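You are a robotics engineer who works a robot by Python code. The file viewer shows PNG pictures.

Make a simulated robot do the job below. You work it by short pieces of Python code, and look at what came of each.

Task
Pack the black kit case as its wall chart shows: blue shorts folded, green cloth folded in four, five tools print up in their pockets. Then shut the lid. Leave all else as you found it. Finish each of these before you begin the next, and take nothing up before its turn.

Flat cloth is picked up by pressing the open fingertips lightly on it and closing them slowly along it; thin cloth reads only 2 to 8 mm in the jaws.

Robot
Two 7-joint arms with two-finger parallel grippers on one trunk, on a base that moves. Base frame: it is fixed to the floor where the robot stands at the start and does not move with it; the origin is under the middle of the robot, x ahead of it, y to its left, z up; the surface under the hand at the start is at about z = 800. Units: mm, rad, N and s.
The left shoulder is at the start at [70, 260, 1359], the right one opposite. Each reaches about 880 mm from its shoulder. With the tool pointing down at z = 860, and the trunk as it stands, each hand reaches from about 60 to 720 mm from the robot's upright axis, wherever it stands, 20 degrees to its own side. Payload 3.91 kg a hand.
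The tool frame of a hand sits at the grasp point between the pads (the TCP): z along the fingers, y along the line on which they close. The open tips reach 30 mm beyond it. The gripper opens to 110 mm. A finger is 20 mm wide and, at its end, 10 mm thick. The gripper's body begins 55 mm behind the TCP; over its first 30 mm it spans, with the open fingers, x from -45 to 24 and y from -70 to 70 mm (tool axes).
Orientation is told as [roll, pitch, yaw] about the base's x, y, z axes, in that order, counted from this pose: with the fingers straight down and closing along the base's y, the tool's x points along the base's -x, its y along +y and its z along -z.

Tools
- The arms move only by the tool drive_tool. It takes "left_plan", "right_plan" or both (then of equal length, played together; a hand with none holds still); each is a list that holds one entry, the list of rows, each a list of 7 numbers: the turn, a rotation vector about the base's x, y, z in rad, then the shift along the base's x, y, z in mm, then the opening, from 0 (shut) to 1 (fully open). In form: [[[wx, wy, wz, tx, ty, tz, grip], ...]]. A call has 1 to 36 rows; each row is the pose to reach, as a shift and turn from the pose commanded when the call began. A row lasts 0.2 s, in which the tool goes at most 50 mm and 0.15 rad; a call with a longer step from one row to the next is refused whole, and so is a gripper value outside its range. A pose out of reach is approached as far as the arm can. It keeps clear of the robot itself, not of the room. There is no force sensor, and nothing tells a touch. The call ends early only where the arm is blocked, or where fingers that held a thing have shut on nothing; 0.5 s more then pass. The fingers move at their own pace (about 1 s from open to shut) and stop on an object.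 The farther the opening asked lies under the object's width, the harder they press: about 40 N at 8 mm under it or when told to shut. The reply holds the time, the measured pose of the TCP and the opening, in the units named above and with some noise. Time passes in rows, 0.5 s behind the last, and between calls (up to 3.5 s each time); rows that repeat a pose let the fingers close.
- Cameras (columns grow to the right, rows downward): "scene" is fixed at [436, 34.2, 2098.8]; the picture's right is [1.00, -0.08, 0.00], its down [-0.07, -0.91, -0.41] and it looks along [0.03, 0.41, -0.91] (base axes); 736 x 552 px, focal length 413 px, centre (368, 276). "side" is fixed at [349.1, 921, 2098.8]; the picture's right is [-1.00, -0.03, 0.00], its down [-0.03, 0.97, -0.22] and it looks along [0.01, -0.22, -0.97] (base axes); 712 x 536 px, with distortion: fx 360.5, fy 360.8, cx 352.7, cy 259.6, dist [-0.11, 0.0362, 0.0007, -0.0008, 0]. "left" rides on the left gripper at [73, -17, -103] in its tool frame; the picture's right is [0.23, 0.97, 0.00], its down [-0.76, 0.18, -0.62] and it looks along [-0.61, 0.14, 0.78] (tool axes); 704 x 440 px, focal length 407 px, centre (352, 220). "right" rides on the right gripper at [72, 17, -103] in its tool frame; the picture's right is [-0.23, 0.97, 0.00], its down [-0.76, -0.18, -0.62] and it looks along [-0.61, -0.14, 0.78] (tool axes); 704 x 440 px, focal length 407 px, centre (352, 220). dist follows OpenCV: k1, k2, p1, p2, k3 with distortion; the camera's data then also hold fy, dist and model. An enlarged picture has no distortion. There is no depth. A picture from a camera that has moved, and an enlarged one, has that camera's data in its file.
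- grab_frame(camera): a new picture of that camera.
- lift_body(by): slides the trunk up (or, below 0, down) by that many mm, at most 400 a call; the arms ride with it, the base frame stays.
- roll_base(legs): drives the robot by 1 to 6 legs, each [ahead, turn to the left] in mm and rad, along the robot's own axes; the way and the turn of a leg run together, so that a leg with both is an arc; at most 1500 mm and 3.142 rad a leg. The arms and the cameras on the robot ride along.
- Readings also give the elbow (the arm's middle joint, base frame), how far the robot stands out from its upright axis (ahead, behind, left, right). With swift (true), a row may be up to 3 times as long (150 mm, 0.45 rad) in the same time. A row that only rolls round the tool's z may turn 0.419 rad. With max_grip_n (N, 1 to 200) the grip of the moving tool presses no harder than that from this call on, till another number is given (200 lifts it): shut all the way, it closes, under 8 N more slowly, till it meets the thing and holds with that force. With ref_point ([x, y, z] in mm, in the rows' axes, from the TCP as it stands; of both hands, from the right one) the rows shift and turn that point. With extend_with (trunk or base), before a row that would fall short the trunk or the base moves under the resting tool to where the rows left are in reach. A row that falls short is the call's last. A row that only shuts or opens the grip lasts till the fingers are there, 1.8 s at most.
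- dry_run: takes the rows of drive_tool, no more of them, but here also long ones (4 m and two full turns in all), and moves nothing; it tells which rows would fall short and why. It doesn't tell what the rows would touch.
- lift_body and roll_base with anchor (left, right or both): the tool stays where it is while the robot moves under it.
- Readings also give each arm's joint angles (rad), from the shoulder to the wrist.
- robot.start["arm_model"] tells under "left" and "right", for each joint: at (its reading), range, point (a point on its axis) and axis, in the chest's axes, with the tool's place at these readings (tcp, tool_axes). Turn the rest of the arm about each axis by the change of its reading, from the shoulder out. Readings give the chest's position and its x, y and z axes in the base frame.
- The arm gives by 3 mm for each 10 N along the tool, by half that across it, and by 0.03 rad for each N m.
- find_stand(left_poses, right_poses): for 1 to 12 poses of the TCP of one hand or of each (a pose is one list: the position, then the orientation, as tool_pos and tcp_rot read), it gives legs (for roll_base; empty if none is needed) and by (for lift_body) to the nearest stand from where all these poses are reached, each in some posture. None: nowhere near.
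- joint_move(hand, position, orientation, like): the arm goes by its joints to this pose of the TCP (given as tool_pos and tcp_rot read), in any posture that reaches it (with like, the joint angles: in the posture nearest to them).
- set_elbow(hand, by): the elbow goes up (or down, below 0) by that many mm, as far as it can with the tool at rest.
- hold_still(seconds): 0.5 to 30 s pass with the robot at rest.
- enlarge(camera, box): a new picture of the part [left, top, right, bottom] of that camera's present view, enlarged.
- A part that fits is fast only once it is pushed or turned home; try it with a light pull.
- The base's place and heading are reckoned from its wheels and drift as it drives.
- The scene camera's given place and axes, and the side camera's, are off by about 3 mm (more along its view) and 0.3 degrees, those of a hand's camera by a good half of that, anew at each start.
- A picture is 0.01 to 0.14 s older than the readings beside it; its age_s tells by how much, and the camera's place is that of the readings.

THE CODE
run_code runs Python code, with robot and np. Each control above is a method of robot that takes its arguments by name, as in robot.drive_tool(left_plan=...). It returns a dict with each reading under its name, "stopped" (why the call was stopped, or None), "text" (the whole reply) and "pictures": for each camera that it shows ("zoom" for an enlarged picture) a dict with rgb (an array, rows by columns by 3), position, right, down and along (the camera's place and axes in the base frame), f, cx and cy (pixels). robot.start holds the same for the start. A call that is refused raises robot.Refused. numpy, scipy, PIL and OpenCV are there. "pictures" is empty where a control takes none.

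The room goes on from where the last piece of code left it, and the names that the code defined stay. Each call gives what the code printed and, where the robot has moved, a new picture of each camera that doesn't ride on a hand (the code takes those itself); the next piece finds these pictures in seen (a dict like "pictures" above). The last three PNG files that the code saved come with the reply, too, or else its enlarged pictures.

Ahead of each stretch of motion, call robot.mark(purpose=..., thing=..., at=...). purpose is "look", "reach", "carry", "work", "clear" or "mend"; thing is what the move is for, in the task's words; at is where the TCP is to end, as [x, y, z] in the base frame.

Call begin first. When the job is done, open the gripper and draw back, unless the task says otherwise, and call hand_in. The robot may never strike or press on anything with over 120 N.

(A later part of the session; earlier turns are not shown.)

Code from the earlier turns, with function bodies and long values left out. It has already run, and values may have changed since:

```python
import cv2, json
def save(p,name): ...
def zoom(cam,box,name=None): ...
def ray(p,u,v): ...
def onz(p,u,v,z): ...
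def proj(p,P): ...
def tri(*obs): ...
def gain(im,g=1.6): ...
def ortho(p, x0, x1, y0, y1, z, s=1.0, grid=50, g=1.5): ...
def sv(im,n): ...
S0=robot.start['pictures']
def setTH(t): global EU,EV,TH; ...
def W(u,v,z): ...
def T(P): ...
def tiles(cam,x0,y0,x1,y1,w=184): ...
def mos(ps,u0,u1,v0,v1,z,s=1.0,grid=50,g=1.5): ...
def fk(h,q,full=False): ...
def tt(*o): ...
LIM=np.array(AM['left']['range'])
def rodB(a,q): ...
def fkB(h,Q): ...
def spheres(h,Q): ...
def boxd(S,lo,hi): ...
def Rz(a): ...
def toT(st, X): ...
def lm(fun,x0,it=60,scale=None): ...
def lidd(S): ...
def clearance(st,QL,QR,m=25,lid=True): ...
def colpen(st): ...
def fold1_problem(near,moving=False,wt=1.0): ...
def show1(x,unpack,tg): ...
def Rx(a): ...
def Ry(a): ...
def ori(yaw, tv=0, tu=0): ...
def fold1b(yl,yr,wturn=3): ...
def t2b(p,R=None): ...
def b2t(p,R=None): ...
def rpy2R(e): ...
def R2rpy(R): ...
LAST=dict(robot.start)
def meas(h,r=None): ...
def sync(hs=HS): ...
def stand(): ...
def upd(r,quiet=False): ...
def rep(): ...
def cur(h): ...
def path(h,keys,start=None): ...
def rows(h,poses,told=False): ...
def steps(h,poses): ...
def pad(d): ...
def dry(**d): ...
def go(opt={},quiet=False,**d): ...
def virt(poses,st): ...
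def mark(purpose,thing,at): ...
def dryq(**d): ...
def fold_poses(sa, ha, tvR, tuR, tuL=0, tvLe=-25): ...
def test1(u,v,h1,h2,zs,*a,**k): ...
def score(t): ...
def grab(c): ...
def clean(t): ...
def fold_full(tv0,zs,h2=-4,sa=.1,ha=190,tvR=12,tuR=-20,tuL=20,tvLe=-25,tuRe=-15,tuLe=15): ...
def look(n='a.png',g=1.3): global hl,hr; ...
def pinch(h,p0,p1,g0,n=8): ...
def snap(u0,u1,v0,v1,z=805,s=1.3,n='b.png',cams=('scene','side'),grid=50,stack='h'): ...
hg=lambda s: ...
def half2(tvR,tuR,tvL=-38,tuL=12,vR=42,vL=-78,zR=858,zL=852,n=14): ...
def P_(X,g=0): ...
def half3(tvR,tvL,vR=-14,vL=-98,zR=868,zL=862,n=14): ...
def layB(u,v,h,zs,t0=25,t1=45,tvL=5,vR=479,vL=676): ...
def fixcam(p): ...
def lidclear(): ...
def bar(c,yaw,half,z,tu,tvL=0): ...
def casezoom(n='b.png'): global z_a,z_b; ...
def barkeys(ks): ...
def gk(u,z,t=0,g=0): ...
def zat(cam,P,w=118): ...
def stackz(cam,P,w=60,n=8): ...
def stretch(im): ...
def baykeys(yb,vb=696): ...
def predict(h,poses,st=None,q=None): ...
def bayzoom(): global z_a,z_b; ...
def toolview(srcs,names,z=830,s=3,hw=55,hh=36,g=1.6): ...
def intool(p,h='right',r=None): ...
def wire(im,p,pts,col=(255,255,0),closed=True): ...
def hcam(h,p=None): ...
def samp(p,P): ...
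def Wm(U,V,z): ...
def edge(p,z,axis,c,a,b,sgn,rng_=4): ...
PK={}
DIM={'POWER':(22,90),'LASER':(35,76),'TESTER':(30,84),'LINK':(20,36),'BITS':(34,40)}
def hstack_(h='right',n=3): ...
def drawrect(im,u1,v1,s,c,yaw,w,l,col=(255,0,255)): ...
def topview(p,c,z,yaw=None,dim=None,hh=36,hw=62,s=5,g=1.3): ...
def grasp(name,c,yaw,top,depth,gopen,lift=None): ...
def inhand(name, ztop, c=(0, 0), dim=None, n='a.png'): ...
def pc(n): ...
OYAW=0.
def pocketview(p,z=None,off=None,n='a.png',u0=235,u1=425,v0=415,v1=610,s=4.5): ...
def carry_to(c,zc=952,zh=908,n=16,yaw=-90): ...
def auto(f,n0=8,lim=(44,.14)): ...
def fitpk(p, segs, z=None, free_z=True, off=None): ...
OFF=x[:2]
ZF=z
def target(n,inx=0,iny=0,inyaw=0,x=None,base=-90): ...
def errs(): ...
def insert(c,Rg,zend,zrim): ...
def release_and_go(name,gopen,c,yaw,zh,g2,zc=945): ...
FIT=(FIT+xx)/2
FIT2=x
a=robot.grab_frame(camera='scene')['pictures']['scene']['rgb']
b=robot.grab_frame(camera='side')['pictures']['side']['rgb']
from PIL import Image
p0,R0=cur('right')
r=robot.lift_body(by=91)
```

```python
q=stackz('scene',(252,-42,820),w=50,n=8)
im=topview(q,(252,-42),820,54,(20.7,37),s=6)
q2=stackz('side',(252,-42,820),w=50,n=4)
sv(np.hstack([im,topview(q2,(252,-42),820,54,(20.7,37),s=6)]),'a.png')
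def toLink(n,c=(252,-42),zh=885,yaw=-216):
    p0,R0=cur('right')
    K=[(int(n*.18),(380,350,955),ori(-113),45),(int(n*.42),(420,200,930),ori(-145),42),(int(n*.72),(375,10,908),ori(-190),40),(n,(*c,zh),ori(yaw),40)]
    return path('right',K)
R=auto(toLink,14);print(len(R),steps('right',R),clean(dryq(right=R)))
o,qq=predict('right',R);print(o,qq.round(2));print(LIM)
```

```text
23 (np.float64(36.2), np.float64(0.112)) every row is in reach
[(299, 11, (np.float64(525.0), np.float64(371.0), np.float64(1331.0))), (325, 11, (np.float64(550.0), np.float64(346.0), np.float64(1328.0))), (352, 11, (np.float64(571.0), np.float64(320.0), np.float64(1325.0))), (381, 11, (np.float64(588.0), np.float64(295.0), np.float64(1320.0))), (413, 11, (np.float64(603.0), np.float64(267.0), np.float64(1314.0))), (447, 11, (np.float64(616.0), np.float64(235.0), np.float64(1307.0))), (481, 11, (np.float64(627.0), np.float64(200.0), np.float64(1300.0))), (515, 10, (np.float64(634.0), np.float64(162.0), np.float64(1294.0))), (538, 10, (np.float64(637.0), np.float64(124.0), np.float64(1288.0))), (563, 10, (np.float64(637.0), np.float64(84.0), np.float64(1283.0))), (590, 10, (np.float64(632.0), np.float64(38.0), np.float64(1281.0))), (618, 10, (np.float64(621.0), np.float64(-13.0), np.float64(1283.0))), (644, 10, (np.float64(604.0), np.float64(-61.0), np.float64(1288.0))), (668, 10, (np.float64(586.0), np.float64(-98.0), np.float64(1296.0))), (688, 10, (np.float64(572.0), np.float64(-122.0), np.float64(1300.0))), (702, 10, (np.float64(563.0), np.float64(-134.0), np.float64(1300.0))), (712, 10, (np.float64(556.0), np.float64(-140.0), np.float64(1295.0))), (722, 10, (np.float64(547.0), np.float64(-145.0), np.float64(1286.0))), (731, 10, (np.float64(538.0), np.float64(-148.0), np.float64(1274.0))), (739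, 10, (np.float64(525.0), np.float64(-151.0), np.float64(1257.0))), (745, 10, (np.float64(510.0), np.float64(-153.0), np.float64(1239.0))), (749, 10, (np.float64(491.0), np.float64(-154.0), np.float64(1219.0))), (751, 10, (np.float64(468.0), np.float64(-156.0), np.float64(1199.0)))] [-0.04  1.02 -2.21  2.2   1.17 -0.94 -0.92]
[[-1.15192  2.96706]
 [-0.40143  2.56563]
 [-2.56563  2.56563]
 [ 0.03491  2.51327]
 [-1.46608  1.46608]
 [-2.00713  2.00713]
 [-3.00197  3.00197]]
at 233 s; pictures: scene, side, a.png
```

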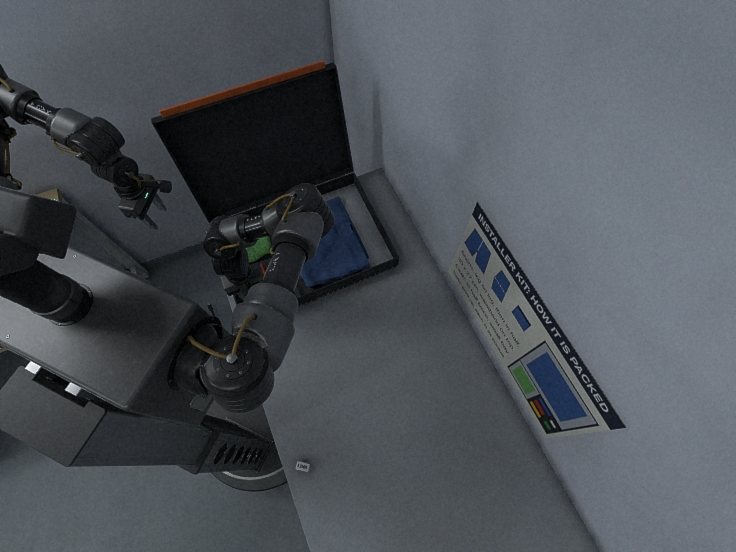

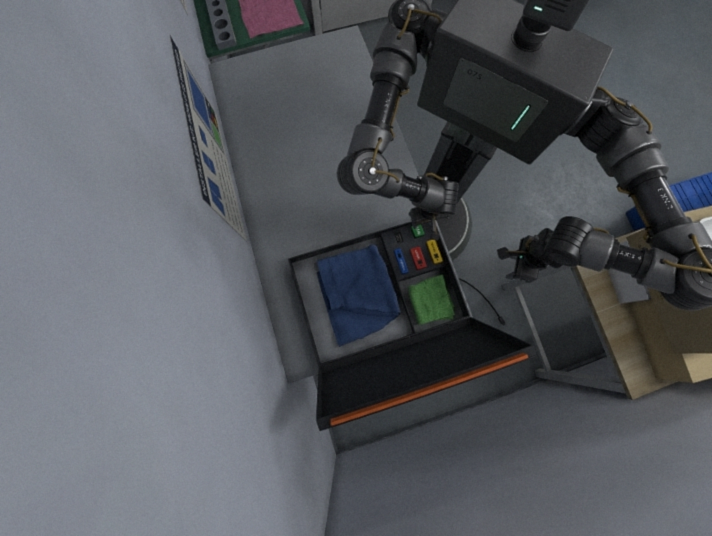

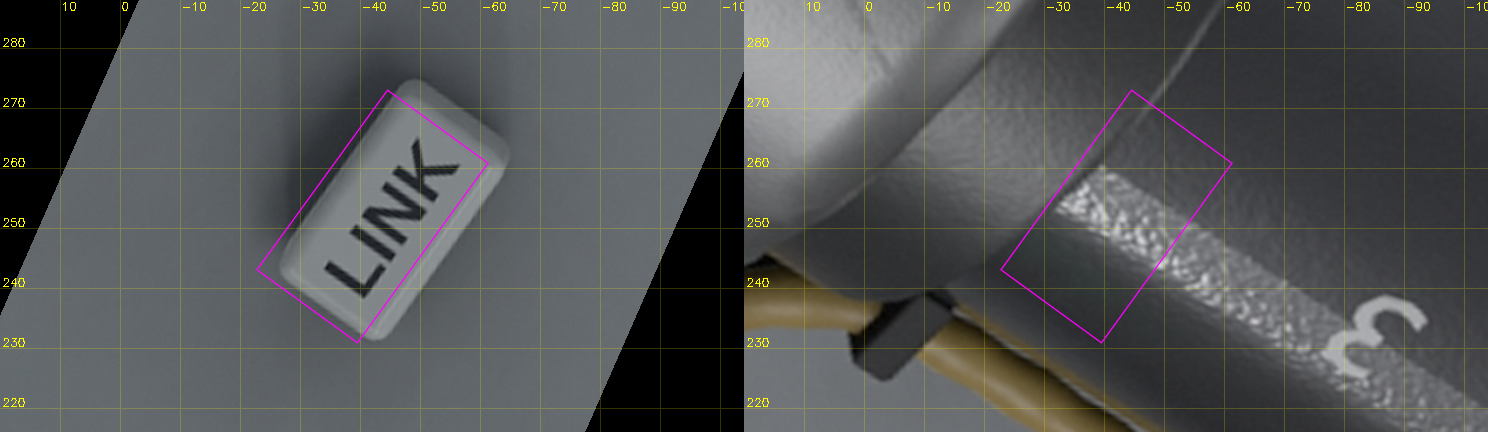

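```python
R=auto(lambda n:toLink(n,(252.5,-43),885),19);print(len(R),steps('right',R),clean(dryq(right=R)))
mark('reach','LINK tool',(252.5,-43,885))
go(right=R)
hl1=hstack_()
sv(np.vstack([np.pad(topview(hl1,(252.5,-43),820,54,(20.7,37),s=6),((0,0),(0,0),(0,0))),np.pad(gain(hl1['rgb'],1.2),((0,0),(0,40),(0,0)))]),'a.png')
```

```text
23 (np.float64(36.2), np.float64(0.112)) every row is in reach
left at [ 139.7  694.9 1136.1] err [-0.8 -0.8  0.8] rot err 0.002 open 50.6 q [ 1.86  0.77 -2.06  2.44 -1.23 -0.08 -1.31]
right at [251.9 -43.9 885.3] err [-0.6 -0.9  0.3] rot err 0.002 open 42.0 q [-0.12  1.05 -2.09  2.2   1.12 -0.93 -0.95]
stand [ 55.9 240.4] 41.8 1415.1 t 238.3
at 238 s; pictures: scene, side, a.png
```

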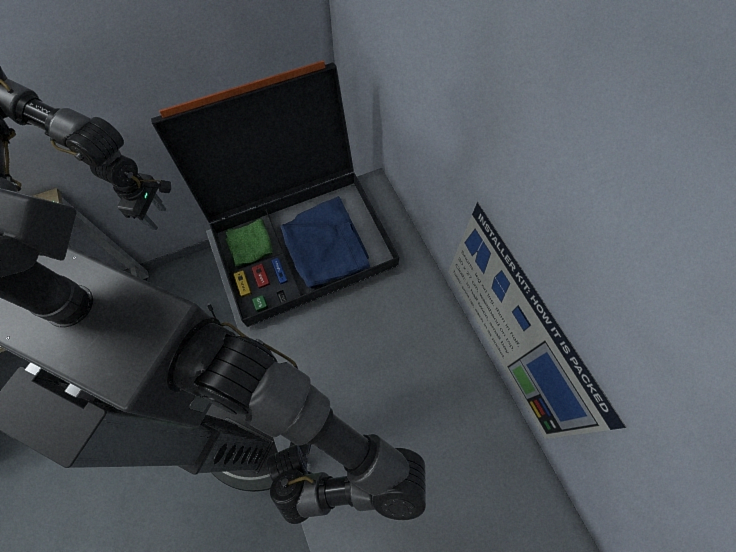

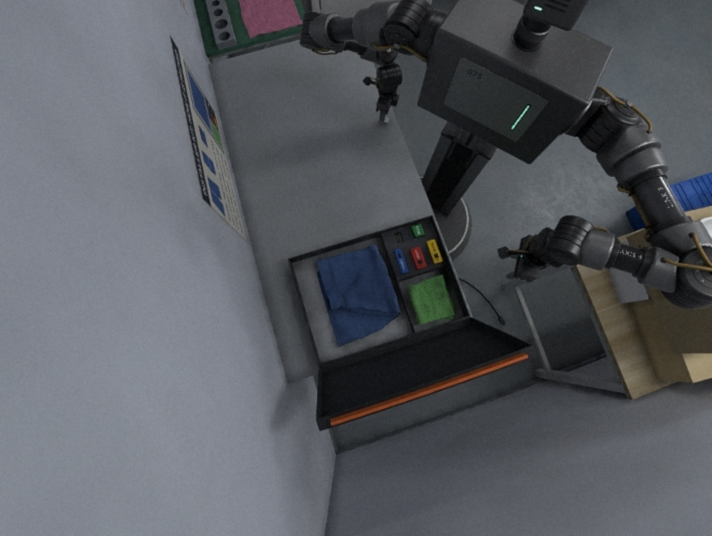

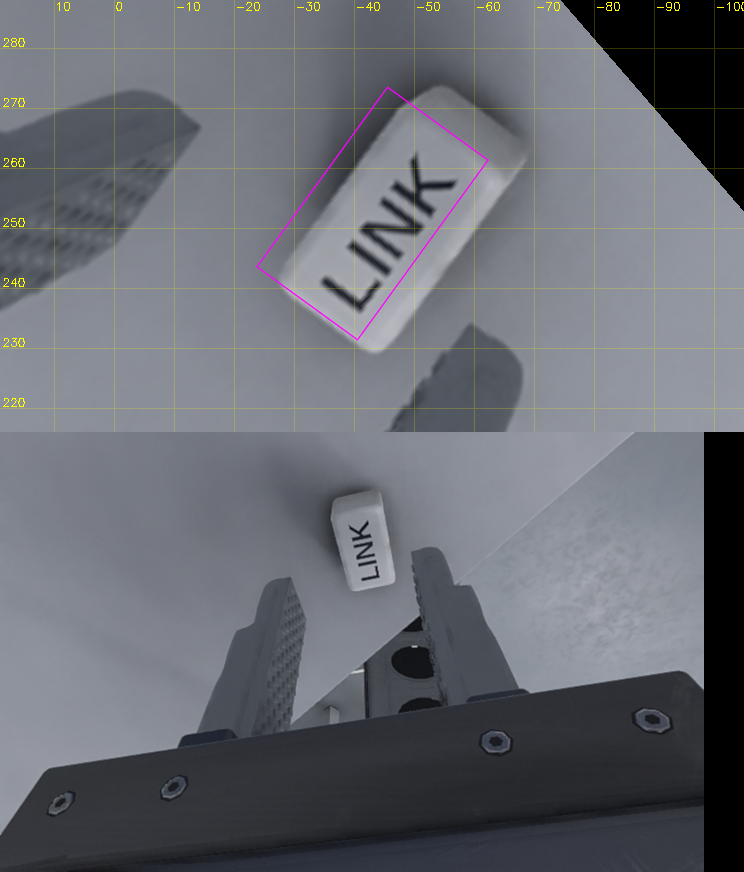

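```python
e,w=errs()
c=np.array([250.2,-45.3])-e[:2]
z=grasp('LINK',c,-216,820,8.3,42)
inhand('LINK',b2t(meas('right')[0])[2]-820,dim=(20.7,37))
```

```text
left at [ 140.2  694.9 1136. ] err [-0.3 -0.8  0.7] rot err 0.002 open 50.6 q [ 1.86  0.77 -2.06  2.44 -1.23 -0.08 -1.3 ]
right at [251.1 -45.9 842.7] err [ 0.3 -1.5  1. ] rot err 0.002 open 20.8 q [-0.04  1.01 -2.12  2.05  0.91 -0.92 -0.69]
stand [ 55.9 240.4] 41.8 1414.4 t 240.6
at 241 s; pictures: scene, side, a.png
```

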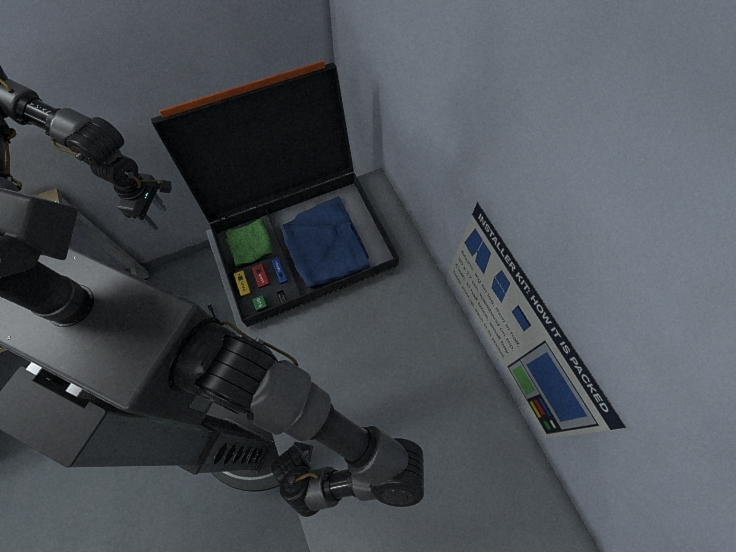

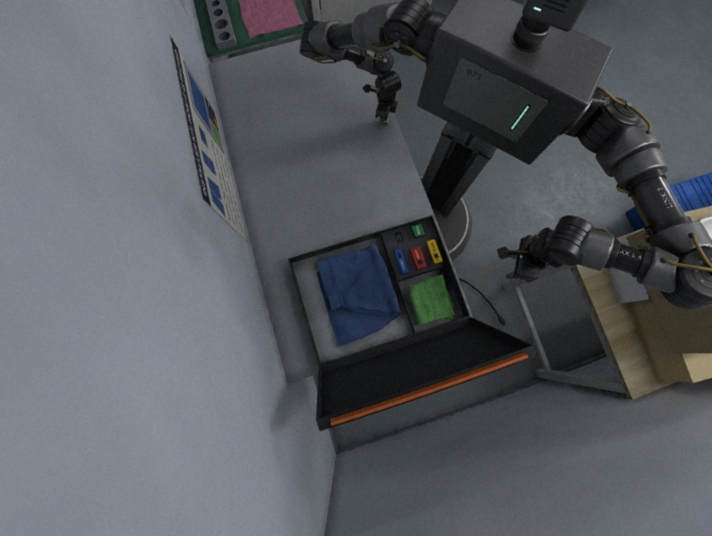

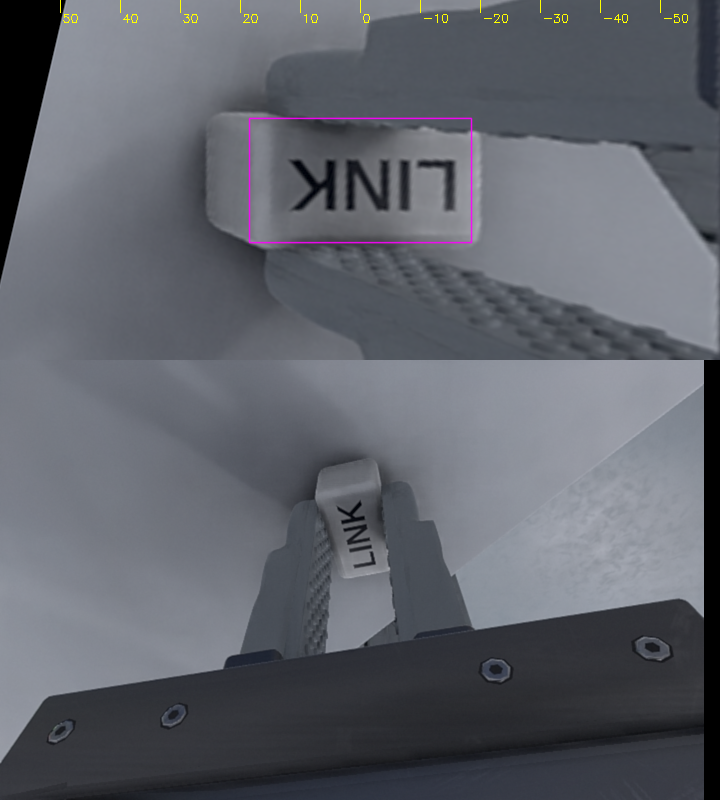

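```python
cT,RT=target('LINK',0.3,0,0,FIT2,base=-270);print(cT)
def backLink(n):
    p0,R0=cur('right')
    K=[(2,p0+[2,1,28],R0),(int(n*.28),(372,15,912),ori(-228)),(int(n*.52),(418,205,935),ori(-245)),(int(n*.76),(380,400,946),ori(-263)),(int(n*.88),(cT[0]+1,cT[1]-2,936),RT),(n,(*cT,903),RT)]
    return path('right',K)
R=auto(backLink,20);print(len(R),steps('right',R),clean(dryq(right=R)))
o,qq=predict('right',R);print(min(x[0] for x in o),qq.round(2))
print(np.round([x[0] for x in R]))
```

```text
[364.2330116  451.98675611]
25 (np.float64(37.1), np.float64(0.052)) every row is in reach
305 [ 1.21  0.06 -2.02  1.68 -1.13 -0.41  2.34]
[[251. -44. 857.]
 [253. -43. 870.]
 [264. -39. 880.]
 [290. -30. 890.]
 [322. -17. 899.]
 [352.  -2. 906.]
 [372.  15. 912.]
 [384.  36. 917.]
 [394.  65. 922.]
 [404.  99. 926.]
 [411. 135. 929.]
 [416. 171. 932.]
 [418. 205. 935.]
 [416. 239. 938.]
 [411. 275. 940.]
 [403. 311. 942.]
 [395. 345. 944.]
 [387. 375. 946.]
 [380. 400. 946.]
 [374. 422. 945.]
 [368. 441. 941.]
 [365. 450. 936.]
 [365. 451. 928.]
 [364. 452. 917.]
 [364. 452. 903.]]
at 241 s; pictures: scene, side
```

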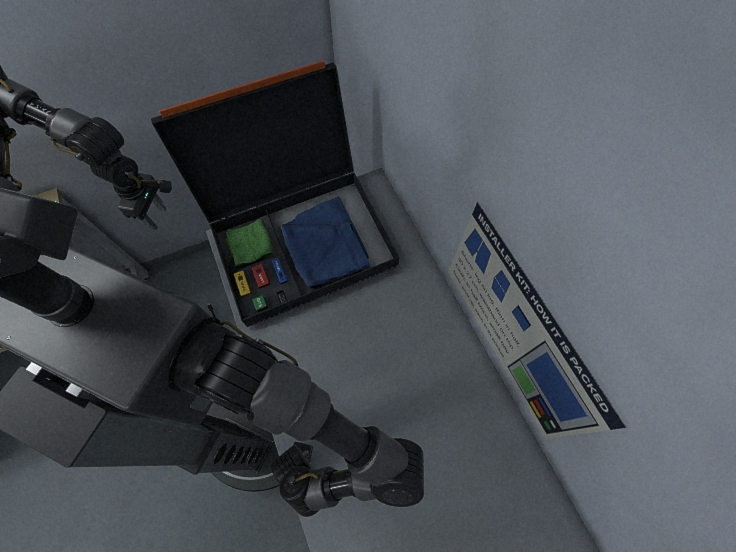

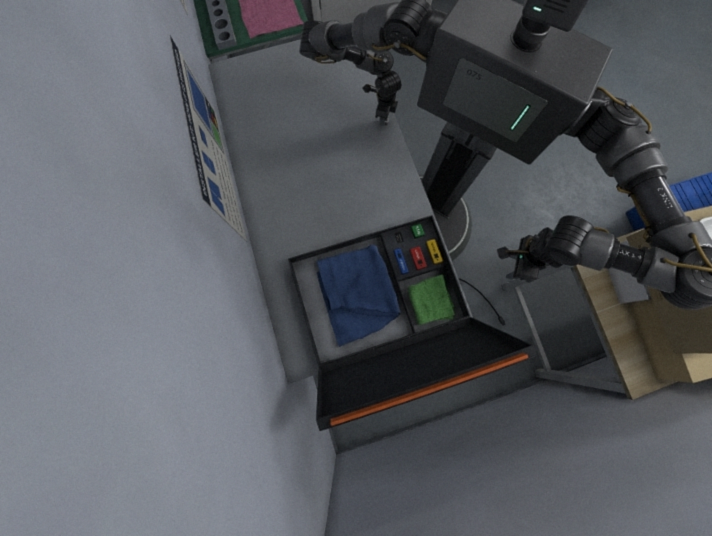

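```python
mark('carry','LINK tool',(*cT,876))
go(right=R)
hp=hstack_()
im=pocketview(hp,off=FIT2[:2],n=None,u0=300,u1=410,v0=405,v1=530,s=6)
inhand('LINK',18.7,c=(0.3,0),dim=(20.7,37),n='b.png')
sv(im,'a.png')
```

```text
left at [ 140.3  695.1 1135.9] err [-0.2 -0.6  0.6] rot err 0.002 open 50.6 q [ 1.86  0.77 -2.06  2.44 -1.23 -0.08 -1.31]
right at [364.8 451.4 903.5] err [ 0.5 -0.6  0.5] rot err 0.003 open 20.8 q [ 1.2   0.06 -2.01  1.67 -1.15 -0.42  2.34]
stand [ 55.9 240.4] 41.8 1414.9 t 246.1
at 246 s; pictures: scene, side, b.png, a.png
```

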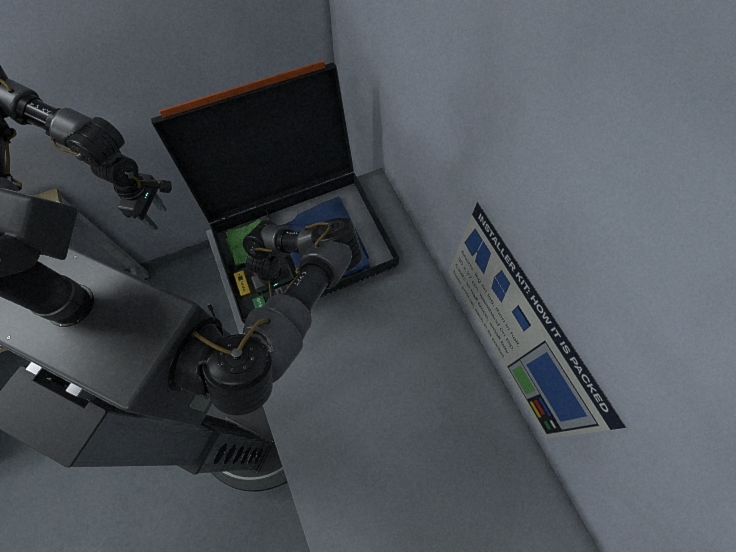

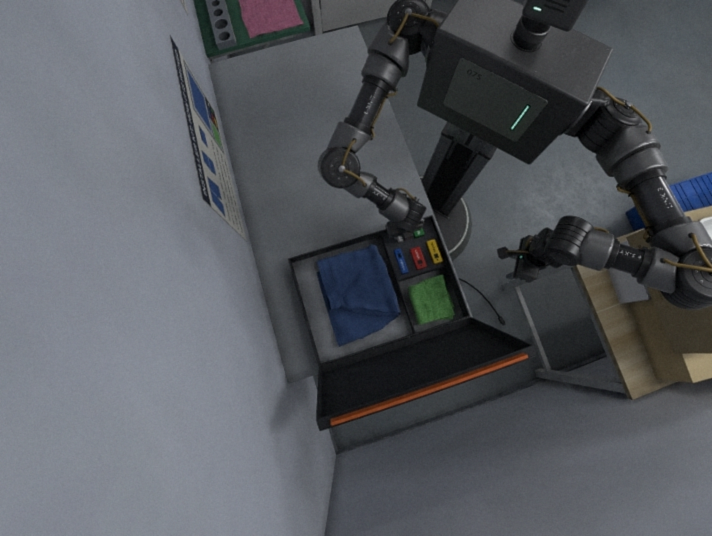

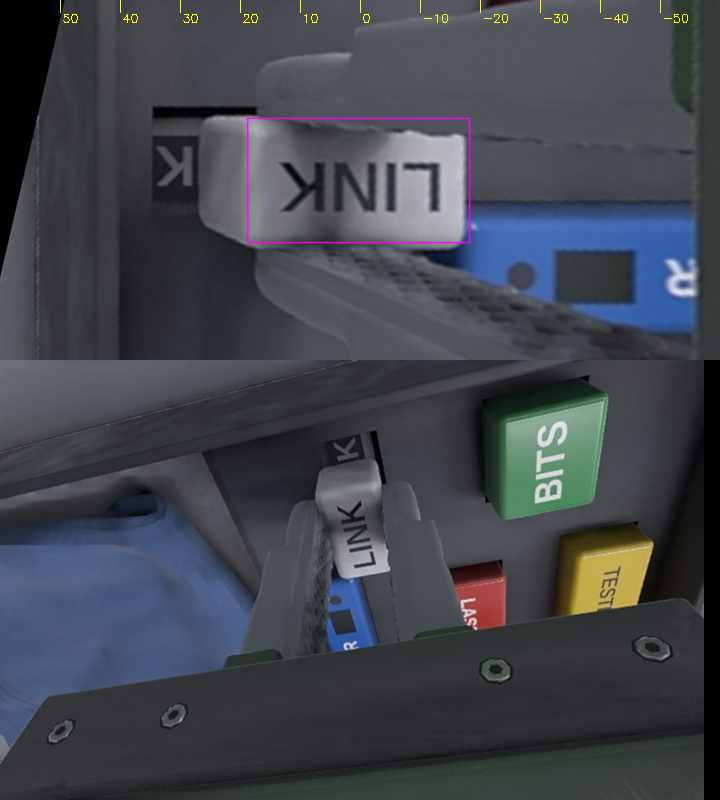

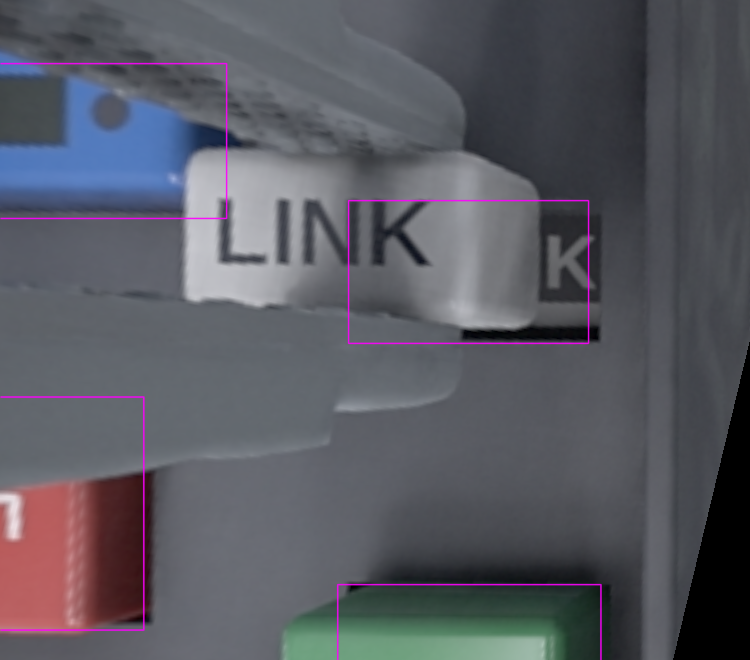

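```python
ps=[intool(hcam('right')) for _ in range(8)];p=dict(ps[0]);p['rgb']=np.mean([q['rgb'] for q in ps],0).astype(np.float32)
zt=np.mean([b2t(robot.grab_frame(camera='right')['pictures']['right']['position'])[2] for _ in range(3)]);print(zt, p['position'])
def tov(z,x0=-5,x1=30,y0=-18,y1=18,s=16):
    xs=x1-np.arange((x1-x0)*s)/s;ys=y1-np.arange((y1-y0)*s)/s;Y,X=np.meshgrid(ys,xs,indexing='ij')
    uv=proj(p,np.stack([X,Y,np.full_like(X,z)],-1)).astype(np.float32)
    im=gain(cv2.remap(p['rgb'],uv[...,0],uv[...,1],cv2.INTER_CUBIC).clip(0,255),1.8)
    for x in range(x0,x1,5): cv2.line(im,((x1-x)*s,0),((x1-x)*s,im.shape[0]),(255,255,0));cv2.putText(im,str(x),((x1-x)*s+2,12),0,.4,(255,255,0))
    for y in range(-15,16,5): cv2.line(im,(0,(y1-y)*s),(im.shape[1],(y1-y)*s),(255,255,0));cv2.putText(im,str(y),(2,(y1-y)*s-2),0,.4,(255,255,0))
    return im
sv(np.hstack([tov(40.7),tov(58.8)]),'a.png')
```

```text
1006.2999999999998 [  74.85873462   14.48272645 -101.72042989]
at 246 s; pictures: a.png
```

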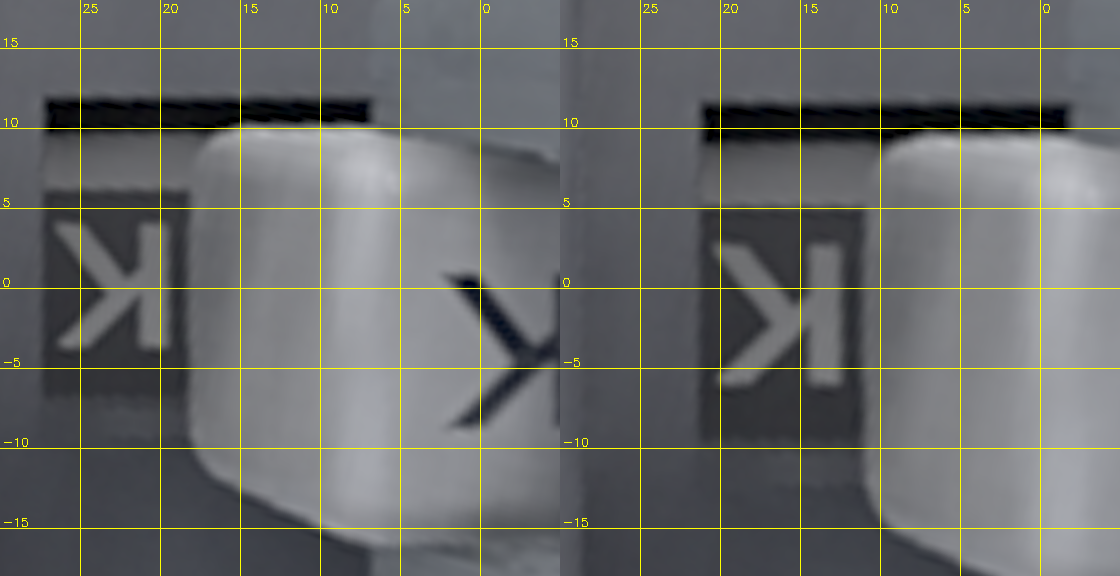

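```python
mark('carry','LINK tool',(364.8,450,876))
print(insert((364.8,450.0),RT,876.0,887.4))
hp=hstack_();sv(gain(hp['rgb'],1.4),'a.png')
```

```text
bias [ 0.54 -0.64  0.5 ] [-0.002  -0.002  -0.0001]
left at [ 140.2  695.1 1135.9] err [-0.3 -0.5  0.6] rot err 0.002 open 50.6 q [ 1.86  0.77 -2.06  2.44 -1.23 -0.08 -1.3 ]
right at [364.2 449.3 876.5] err [-0.2 -1.2  1. ] rot err 0.006 open 20.8 q [ 1.15  0.06 -2.03  1.6  -1.1  -0.44  2.27]
stand [ 55.9 240.4] 41.8 1414.9 t 248.0
now [-0.19 -1.17  1.  ] [-0.0044 -0.0034 -0.0001] z 876.5
0.5
at 248 s; pictures: scene, side, a.png
```

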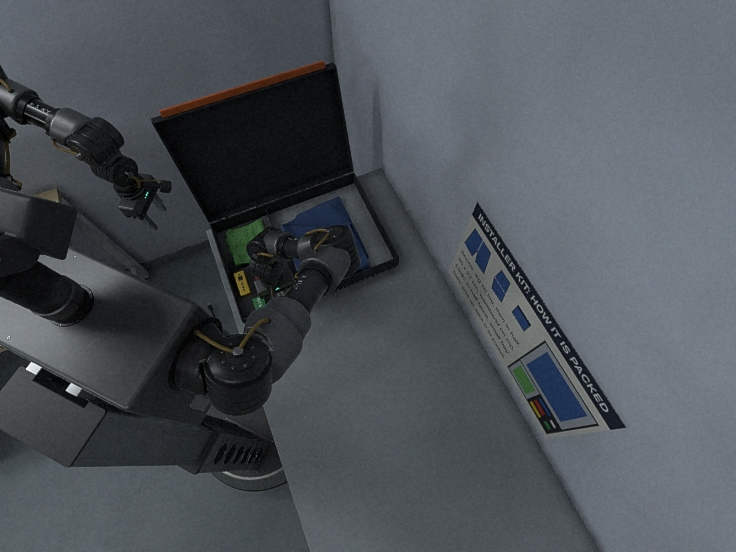

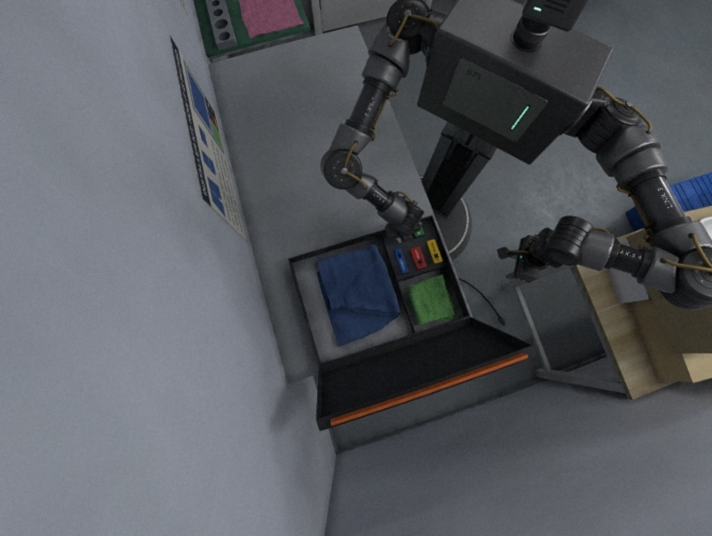

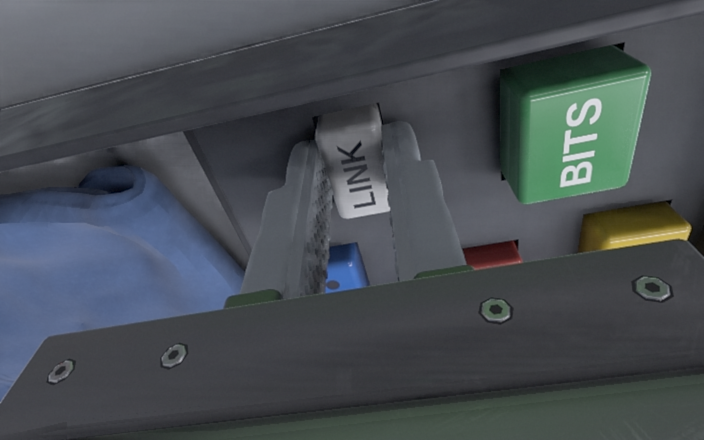

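```python
A=stackz('scene',(255,900,1255),w=48,n=8);B=stackz('side',(255,900,1255),w=48,n=8)
sv(np.hstack([gain(A['rgb'],1.7)[:530],gain(B['rgb'],1.7)[:530]]),'a.png')
A2=stackz('scene',(735,900,1255),w=48,n=8);B2=stackz('side',(735,900,1255),w=48,n=8)
sv(np.hstack([gain(A2['rgb'],1.7)[:530],gain(B2['rgb'],1.7)[:530]]),'b.png')
A3=stackz('scene',(235,795,870),w=48,n=8);B3=stackz('side',(235,795,870),w=48,n=8)
sv(np.hstack([gain(A3['rgb'],2)[:530],gain(B3['rgb'],2)[:530]]),'c.png')
print(A['rgb'].shape,B['rgb'].shape, T(S0['scene']['position']),T(S0['side']['position']))
```

```text
(552, 736, 3) (539, 712, 3) [ 422.89823296 -111.45727684 2098.8       ] [ 633.22656131  754.41098352 2098.8       ]
at 248 s; pictures: a.png, b.png, c.png
```

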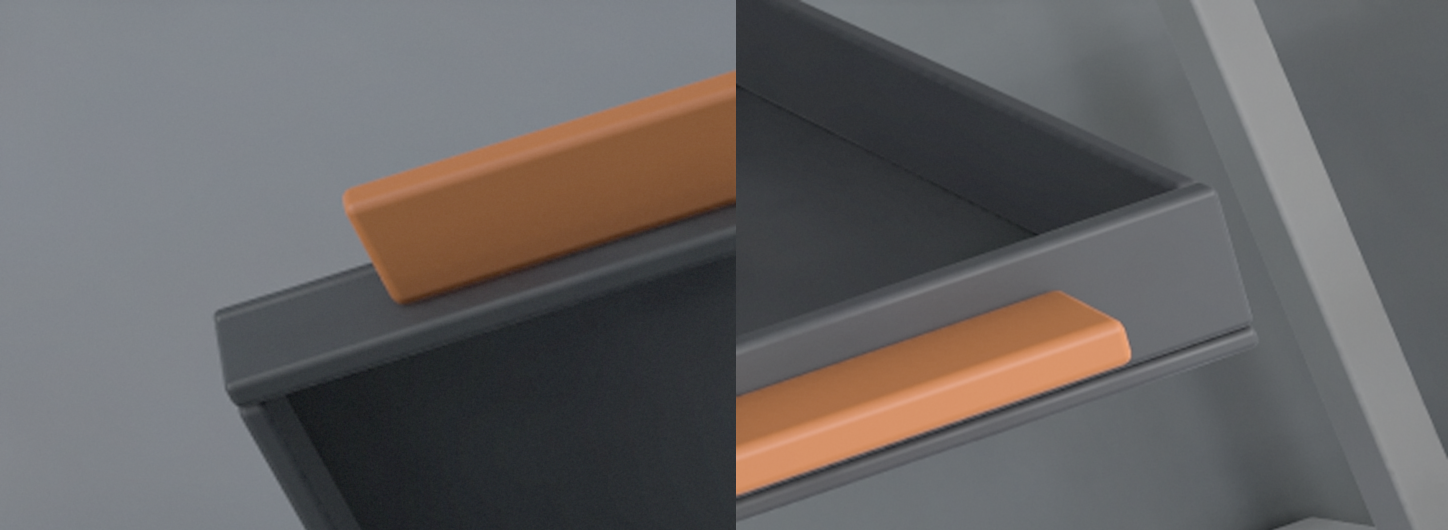

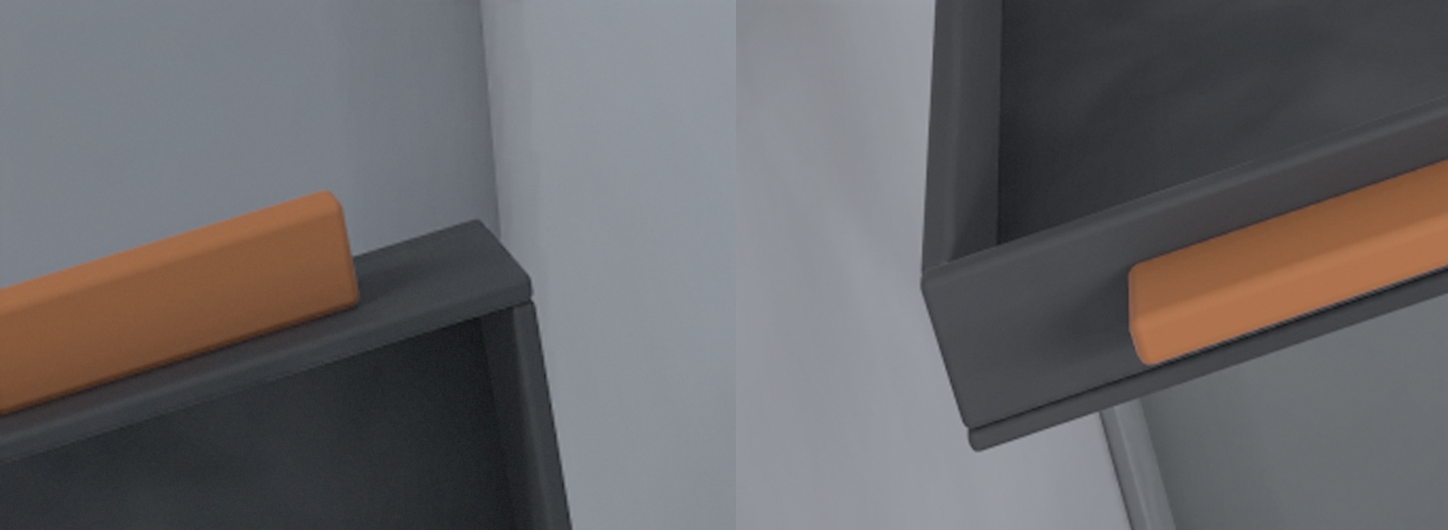

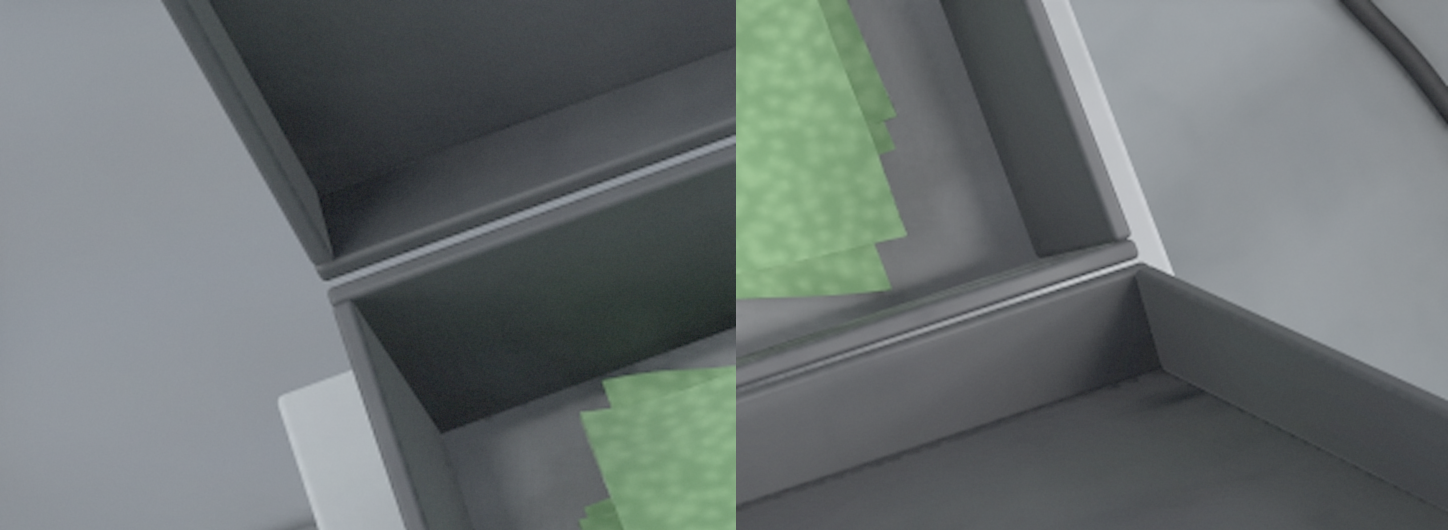

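```python
pts={'rimN':((A,228,388),(B,477,188)),'topN':((A,215,314),(B,521,344)),'tipInN':((A,346,204),(B,388,322)),'tipOutN':((A,349,188),(B,396,361)),'rootN':((A,396,304),(B,324,291)),
'rimF':((A2,531,281),(B2,186,281)),'topF':((A2,480,219),(B2,236,452)),'tipInF':((A2,341,206),(B2,396,330)),'tipOutF':((A2,330,190),(B2,407,366)),'rootF':((A2,359,301),(B2,393,267)),
'hingeCase':((A3,328,289),(B3,403,257)),'hingeLid':((A3,324,279),(B3,405,263))}
for k,v in pts.items(): print(k,tt(*v))
A4=stackz('scene',(760,795,870),w=48,n=8);B4=stackz('side',(760,795,870),w=48,n=8)
sv(np.hstack([gain(A4['rgb'],2.2)[:530],gain(B4['rgb'],2.2)[:530]]),'a.png')
A5=stackz('scene',(760,415,850),w=48,n=8);B5=stackz('side',(760,415,850),w=48,n=8)
sv(np.hstack([gain(A5['rgb'],2.2)[:530],gain(B5['rgb'],2.2)[:530]]),'b.png')
A6=stackz('scene',(235,415,850),w=48,n=8);B6=stackz('side',(235,415,850),w=48,n=8)
sv(np.hstack([gain(A6['rgb'],2.2)[:530],gain(B6['rgb'],2.2)[:530]]),'c.png')
```

```text
rimN (array([ 225.1,  894.5, 1246.5]), [1.2, 1.2])
topN (array([ 224.9,  921.8, 1239. ]), [1.3, 1.3])
tipInN (array([ 257.1,  906.8, 1265.3]), [1.1, 1.1])
tipOutN (array([ 257.7,  913.3, 1263.1]), [0.8, 0.8])
rootN (array([ 256.6,  902.5, 1246.3]), [1.3, 1.3])
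rimF (array([ 763.6,  893.8, 1250.2]), [1.0, 1.0])
topF (array([ 763.7,  921.1, 1243.9]), [0.8, 0.8])
tipInF (array([ 732. ,  907.5, 1266.7]), [0.7, 0.7])
tipOutF (array([ 731.9,  912.9, 1266.2]), [0.7, 0.7])
rootF (array([ 731.7,  901.6, 1250.6]), [0.7, 0.7])
hingeCase (array([225.6, 794.3, 877.9]), [0.2, 0.2])
hingeLid (array([226. , 795.8, 879.7]), [0.5, 0.5])
at 248 s; pictures: a.png, b.png, c.png
```

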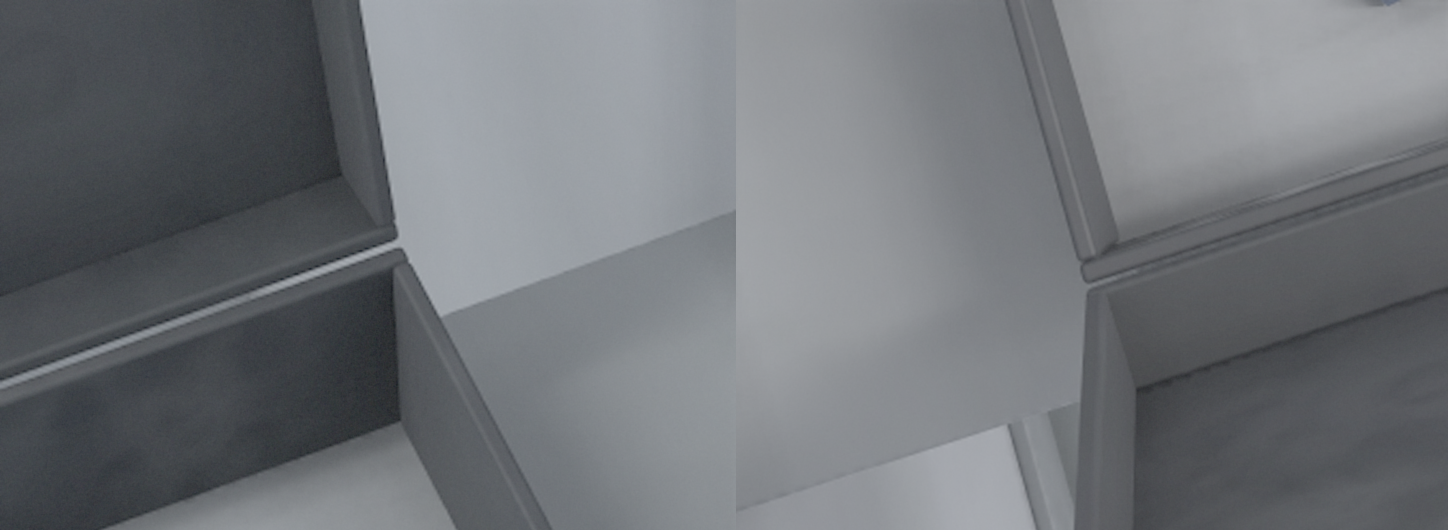

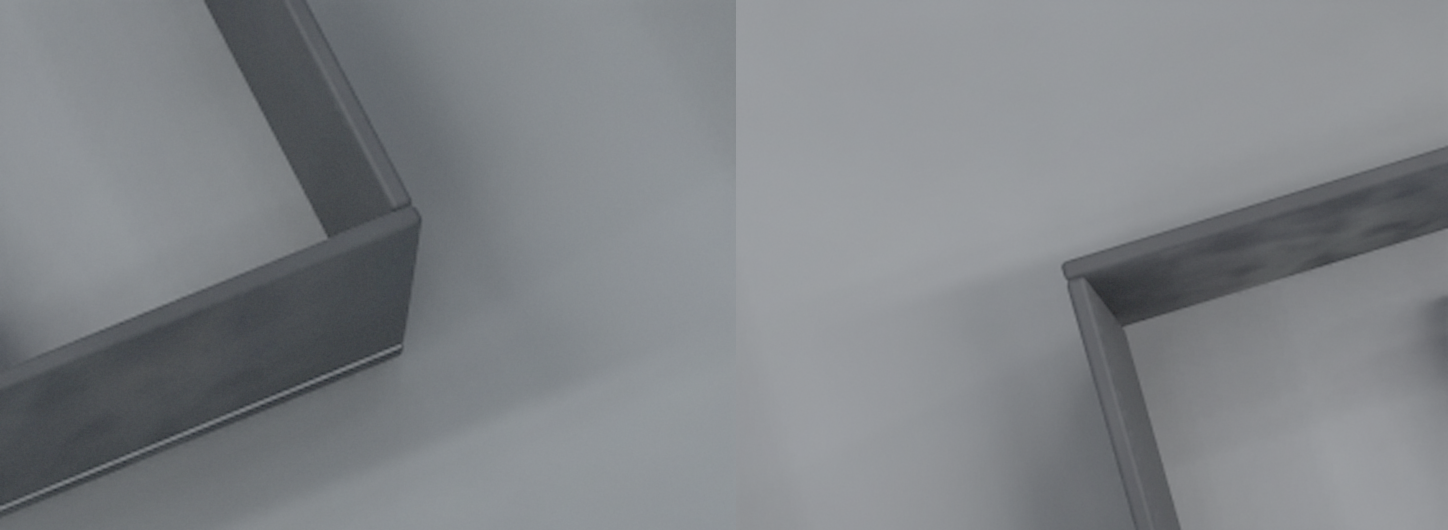

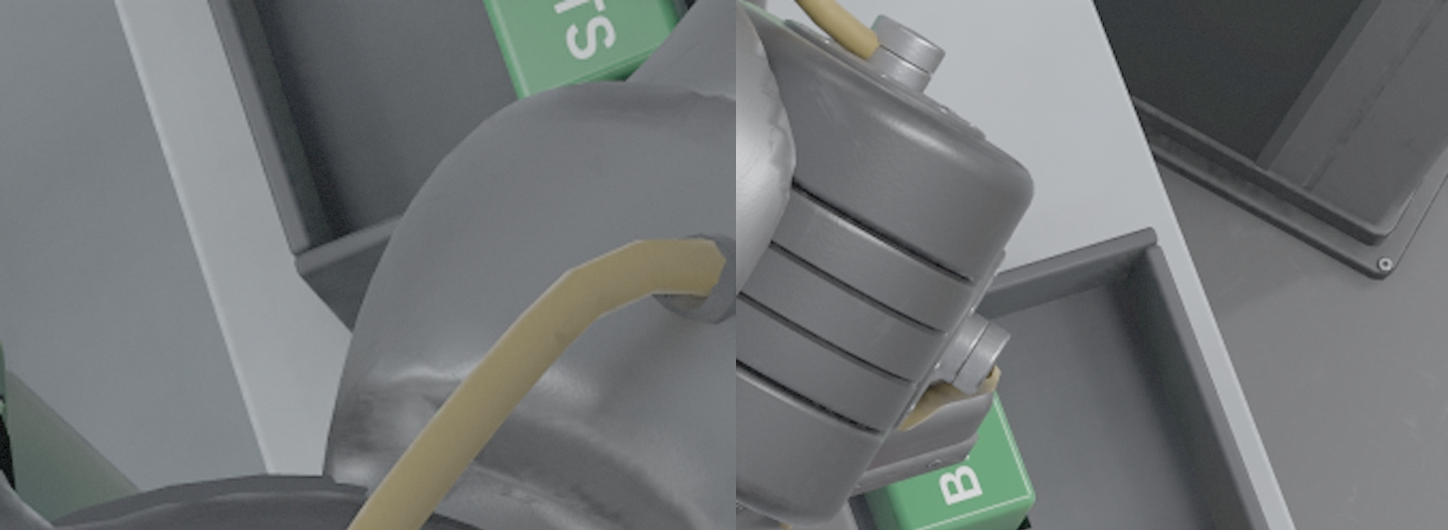

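```python
for k,v in {'frontF':((A5,421,215),(B5,325,264)),'frontN':((A6,296,263),(B6,419,228)),'hingeCaseF':((A4,404,252),(B4,351,291)),'hingeLidF':((A4,398,240),(B4,348,282))}.items(): print(k,tt(*v))
print('foot',T(onz(A5,402,353,800)))
# LINK, BITS tops and pockets as the fixed cameras see them
C1=stackz('scene',(322,550,860),w=60,n=6);C2=stackz('side',(322,550,860),w=60,n=6)
sv(np.hstack([gain(C1['rgb'],1.7)[:530],gain(C2['rgb'],1.7)[:530]]),'a.png')
sv(np.vstack([mos(hp,330,450,390,450,z,6,10,1.8) for z in (870,)]),'b.png')
print(T(hp['position']))
```

```text
frontF (array([766.3, 415.4, 879.9]), [1.8, 1.8])
frontN (array([226.3, 415. , 878.7]), [0.3, 0.3])
hingeCaseF (array([765.7, 796.4, 877.1]), [1.7, 1.7])
hingeLidF (array([764.2, 794.1, 885. ]), [0.9, 0.9])
foot [771.50787887 419.60229021 800.        ]
[349.03690408 374.85645972 978.441605  ]
at 248 s; pictures: a.png, b.png
```

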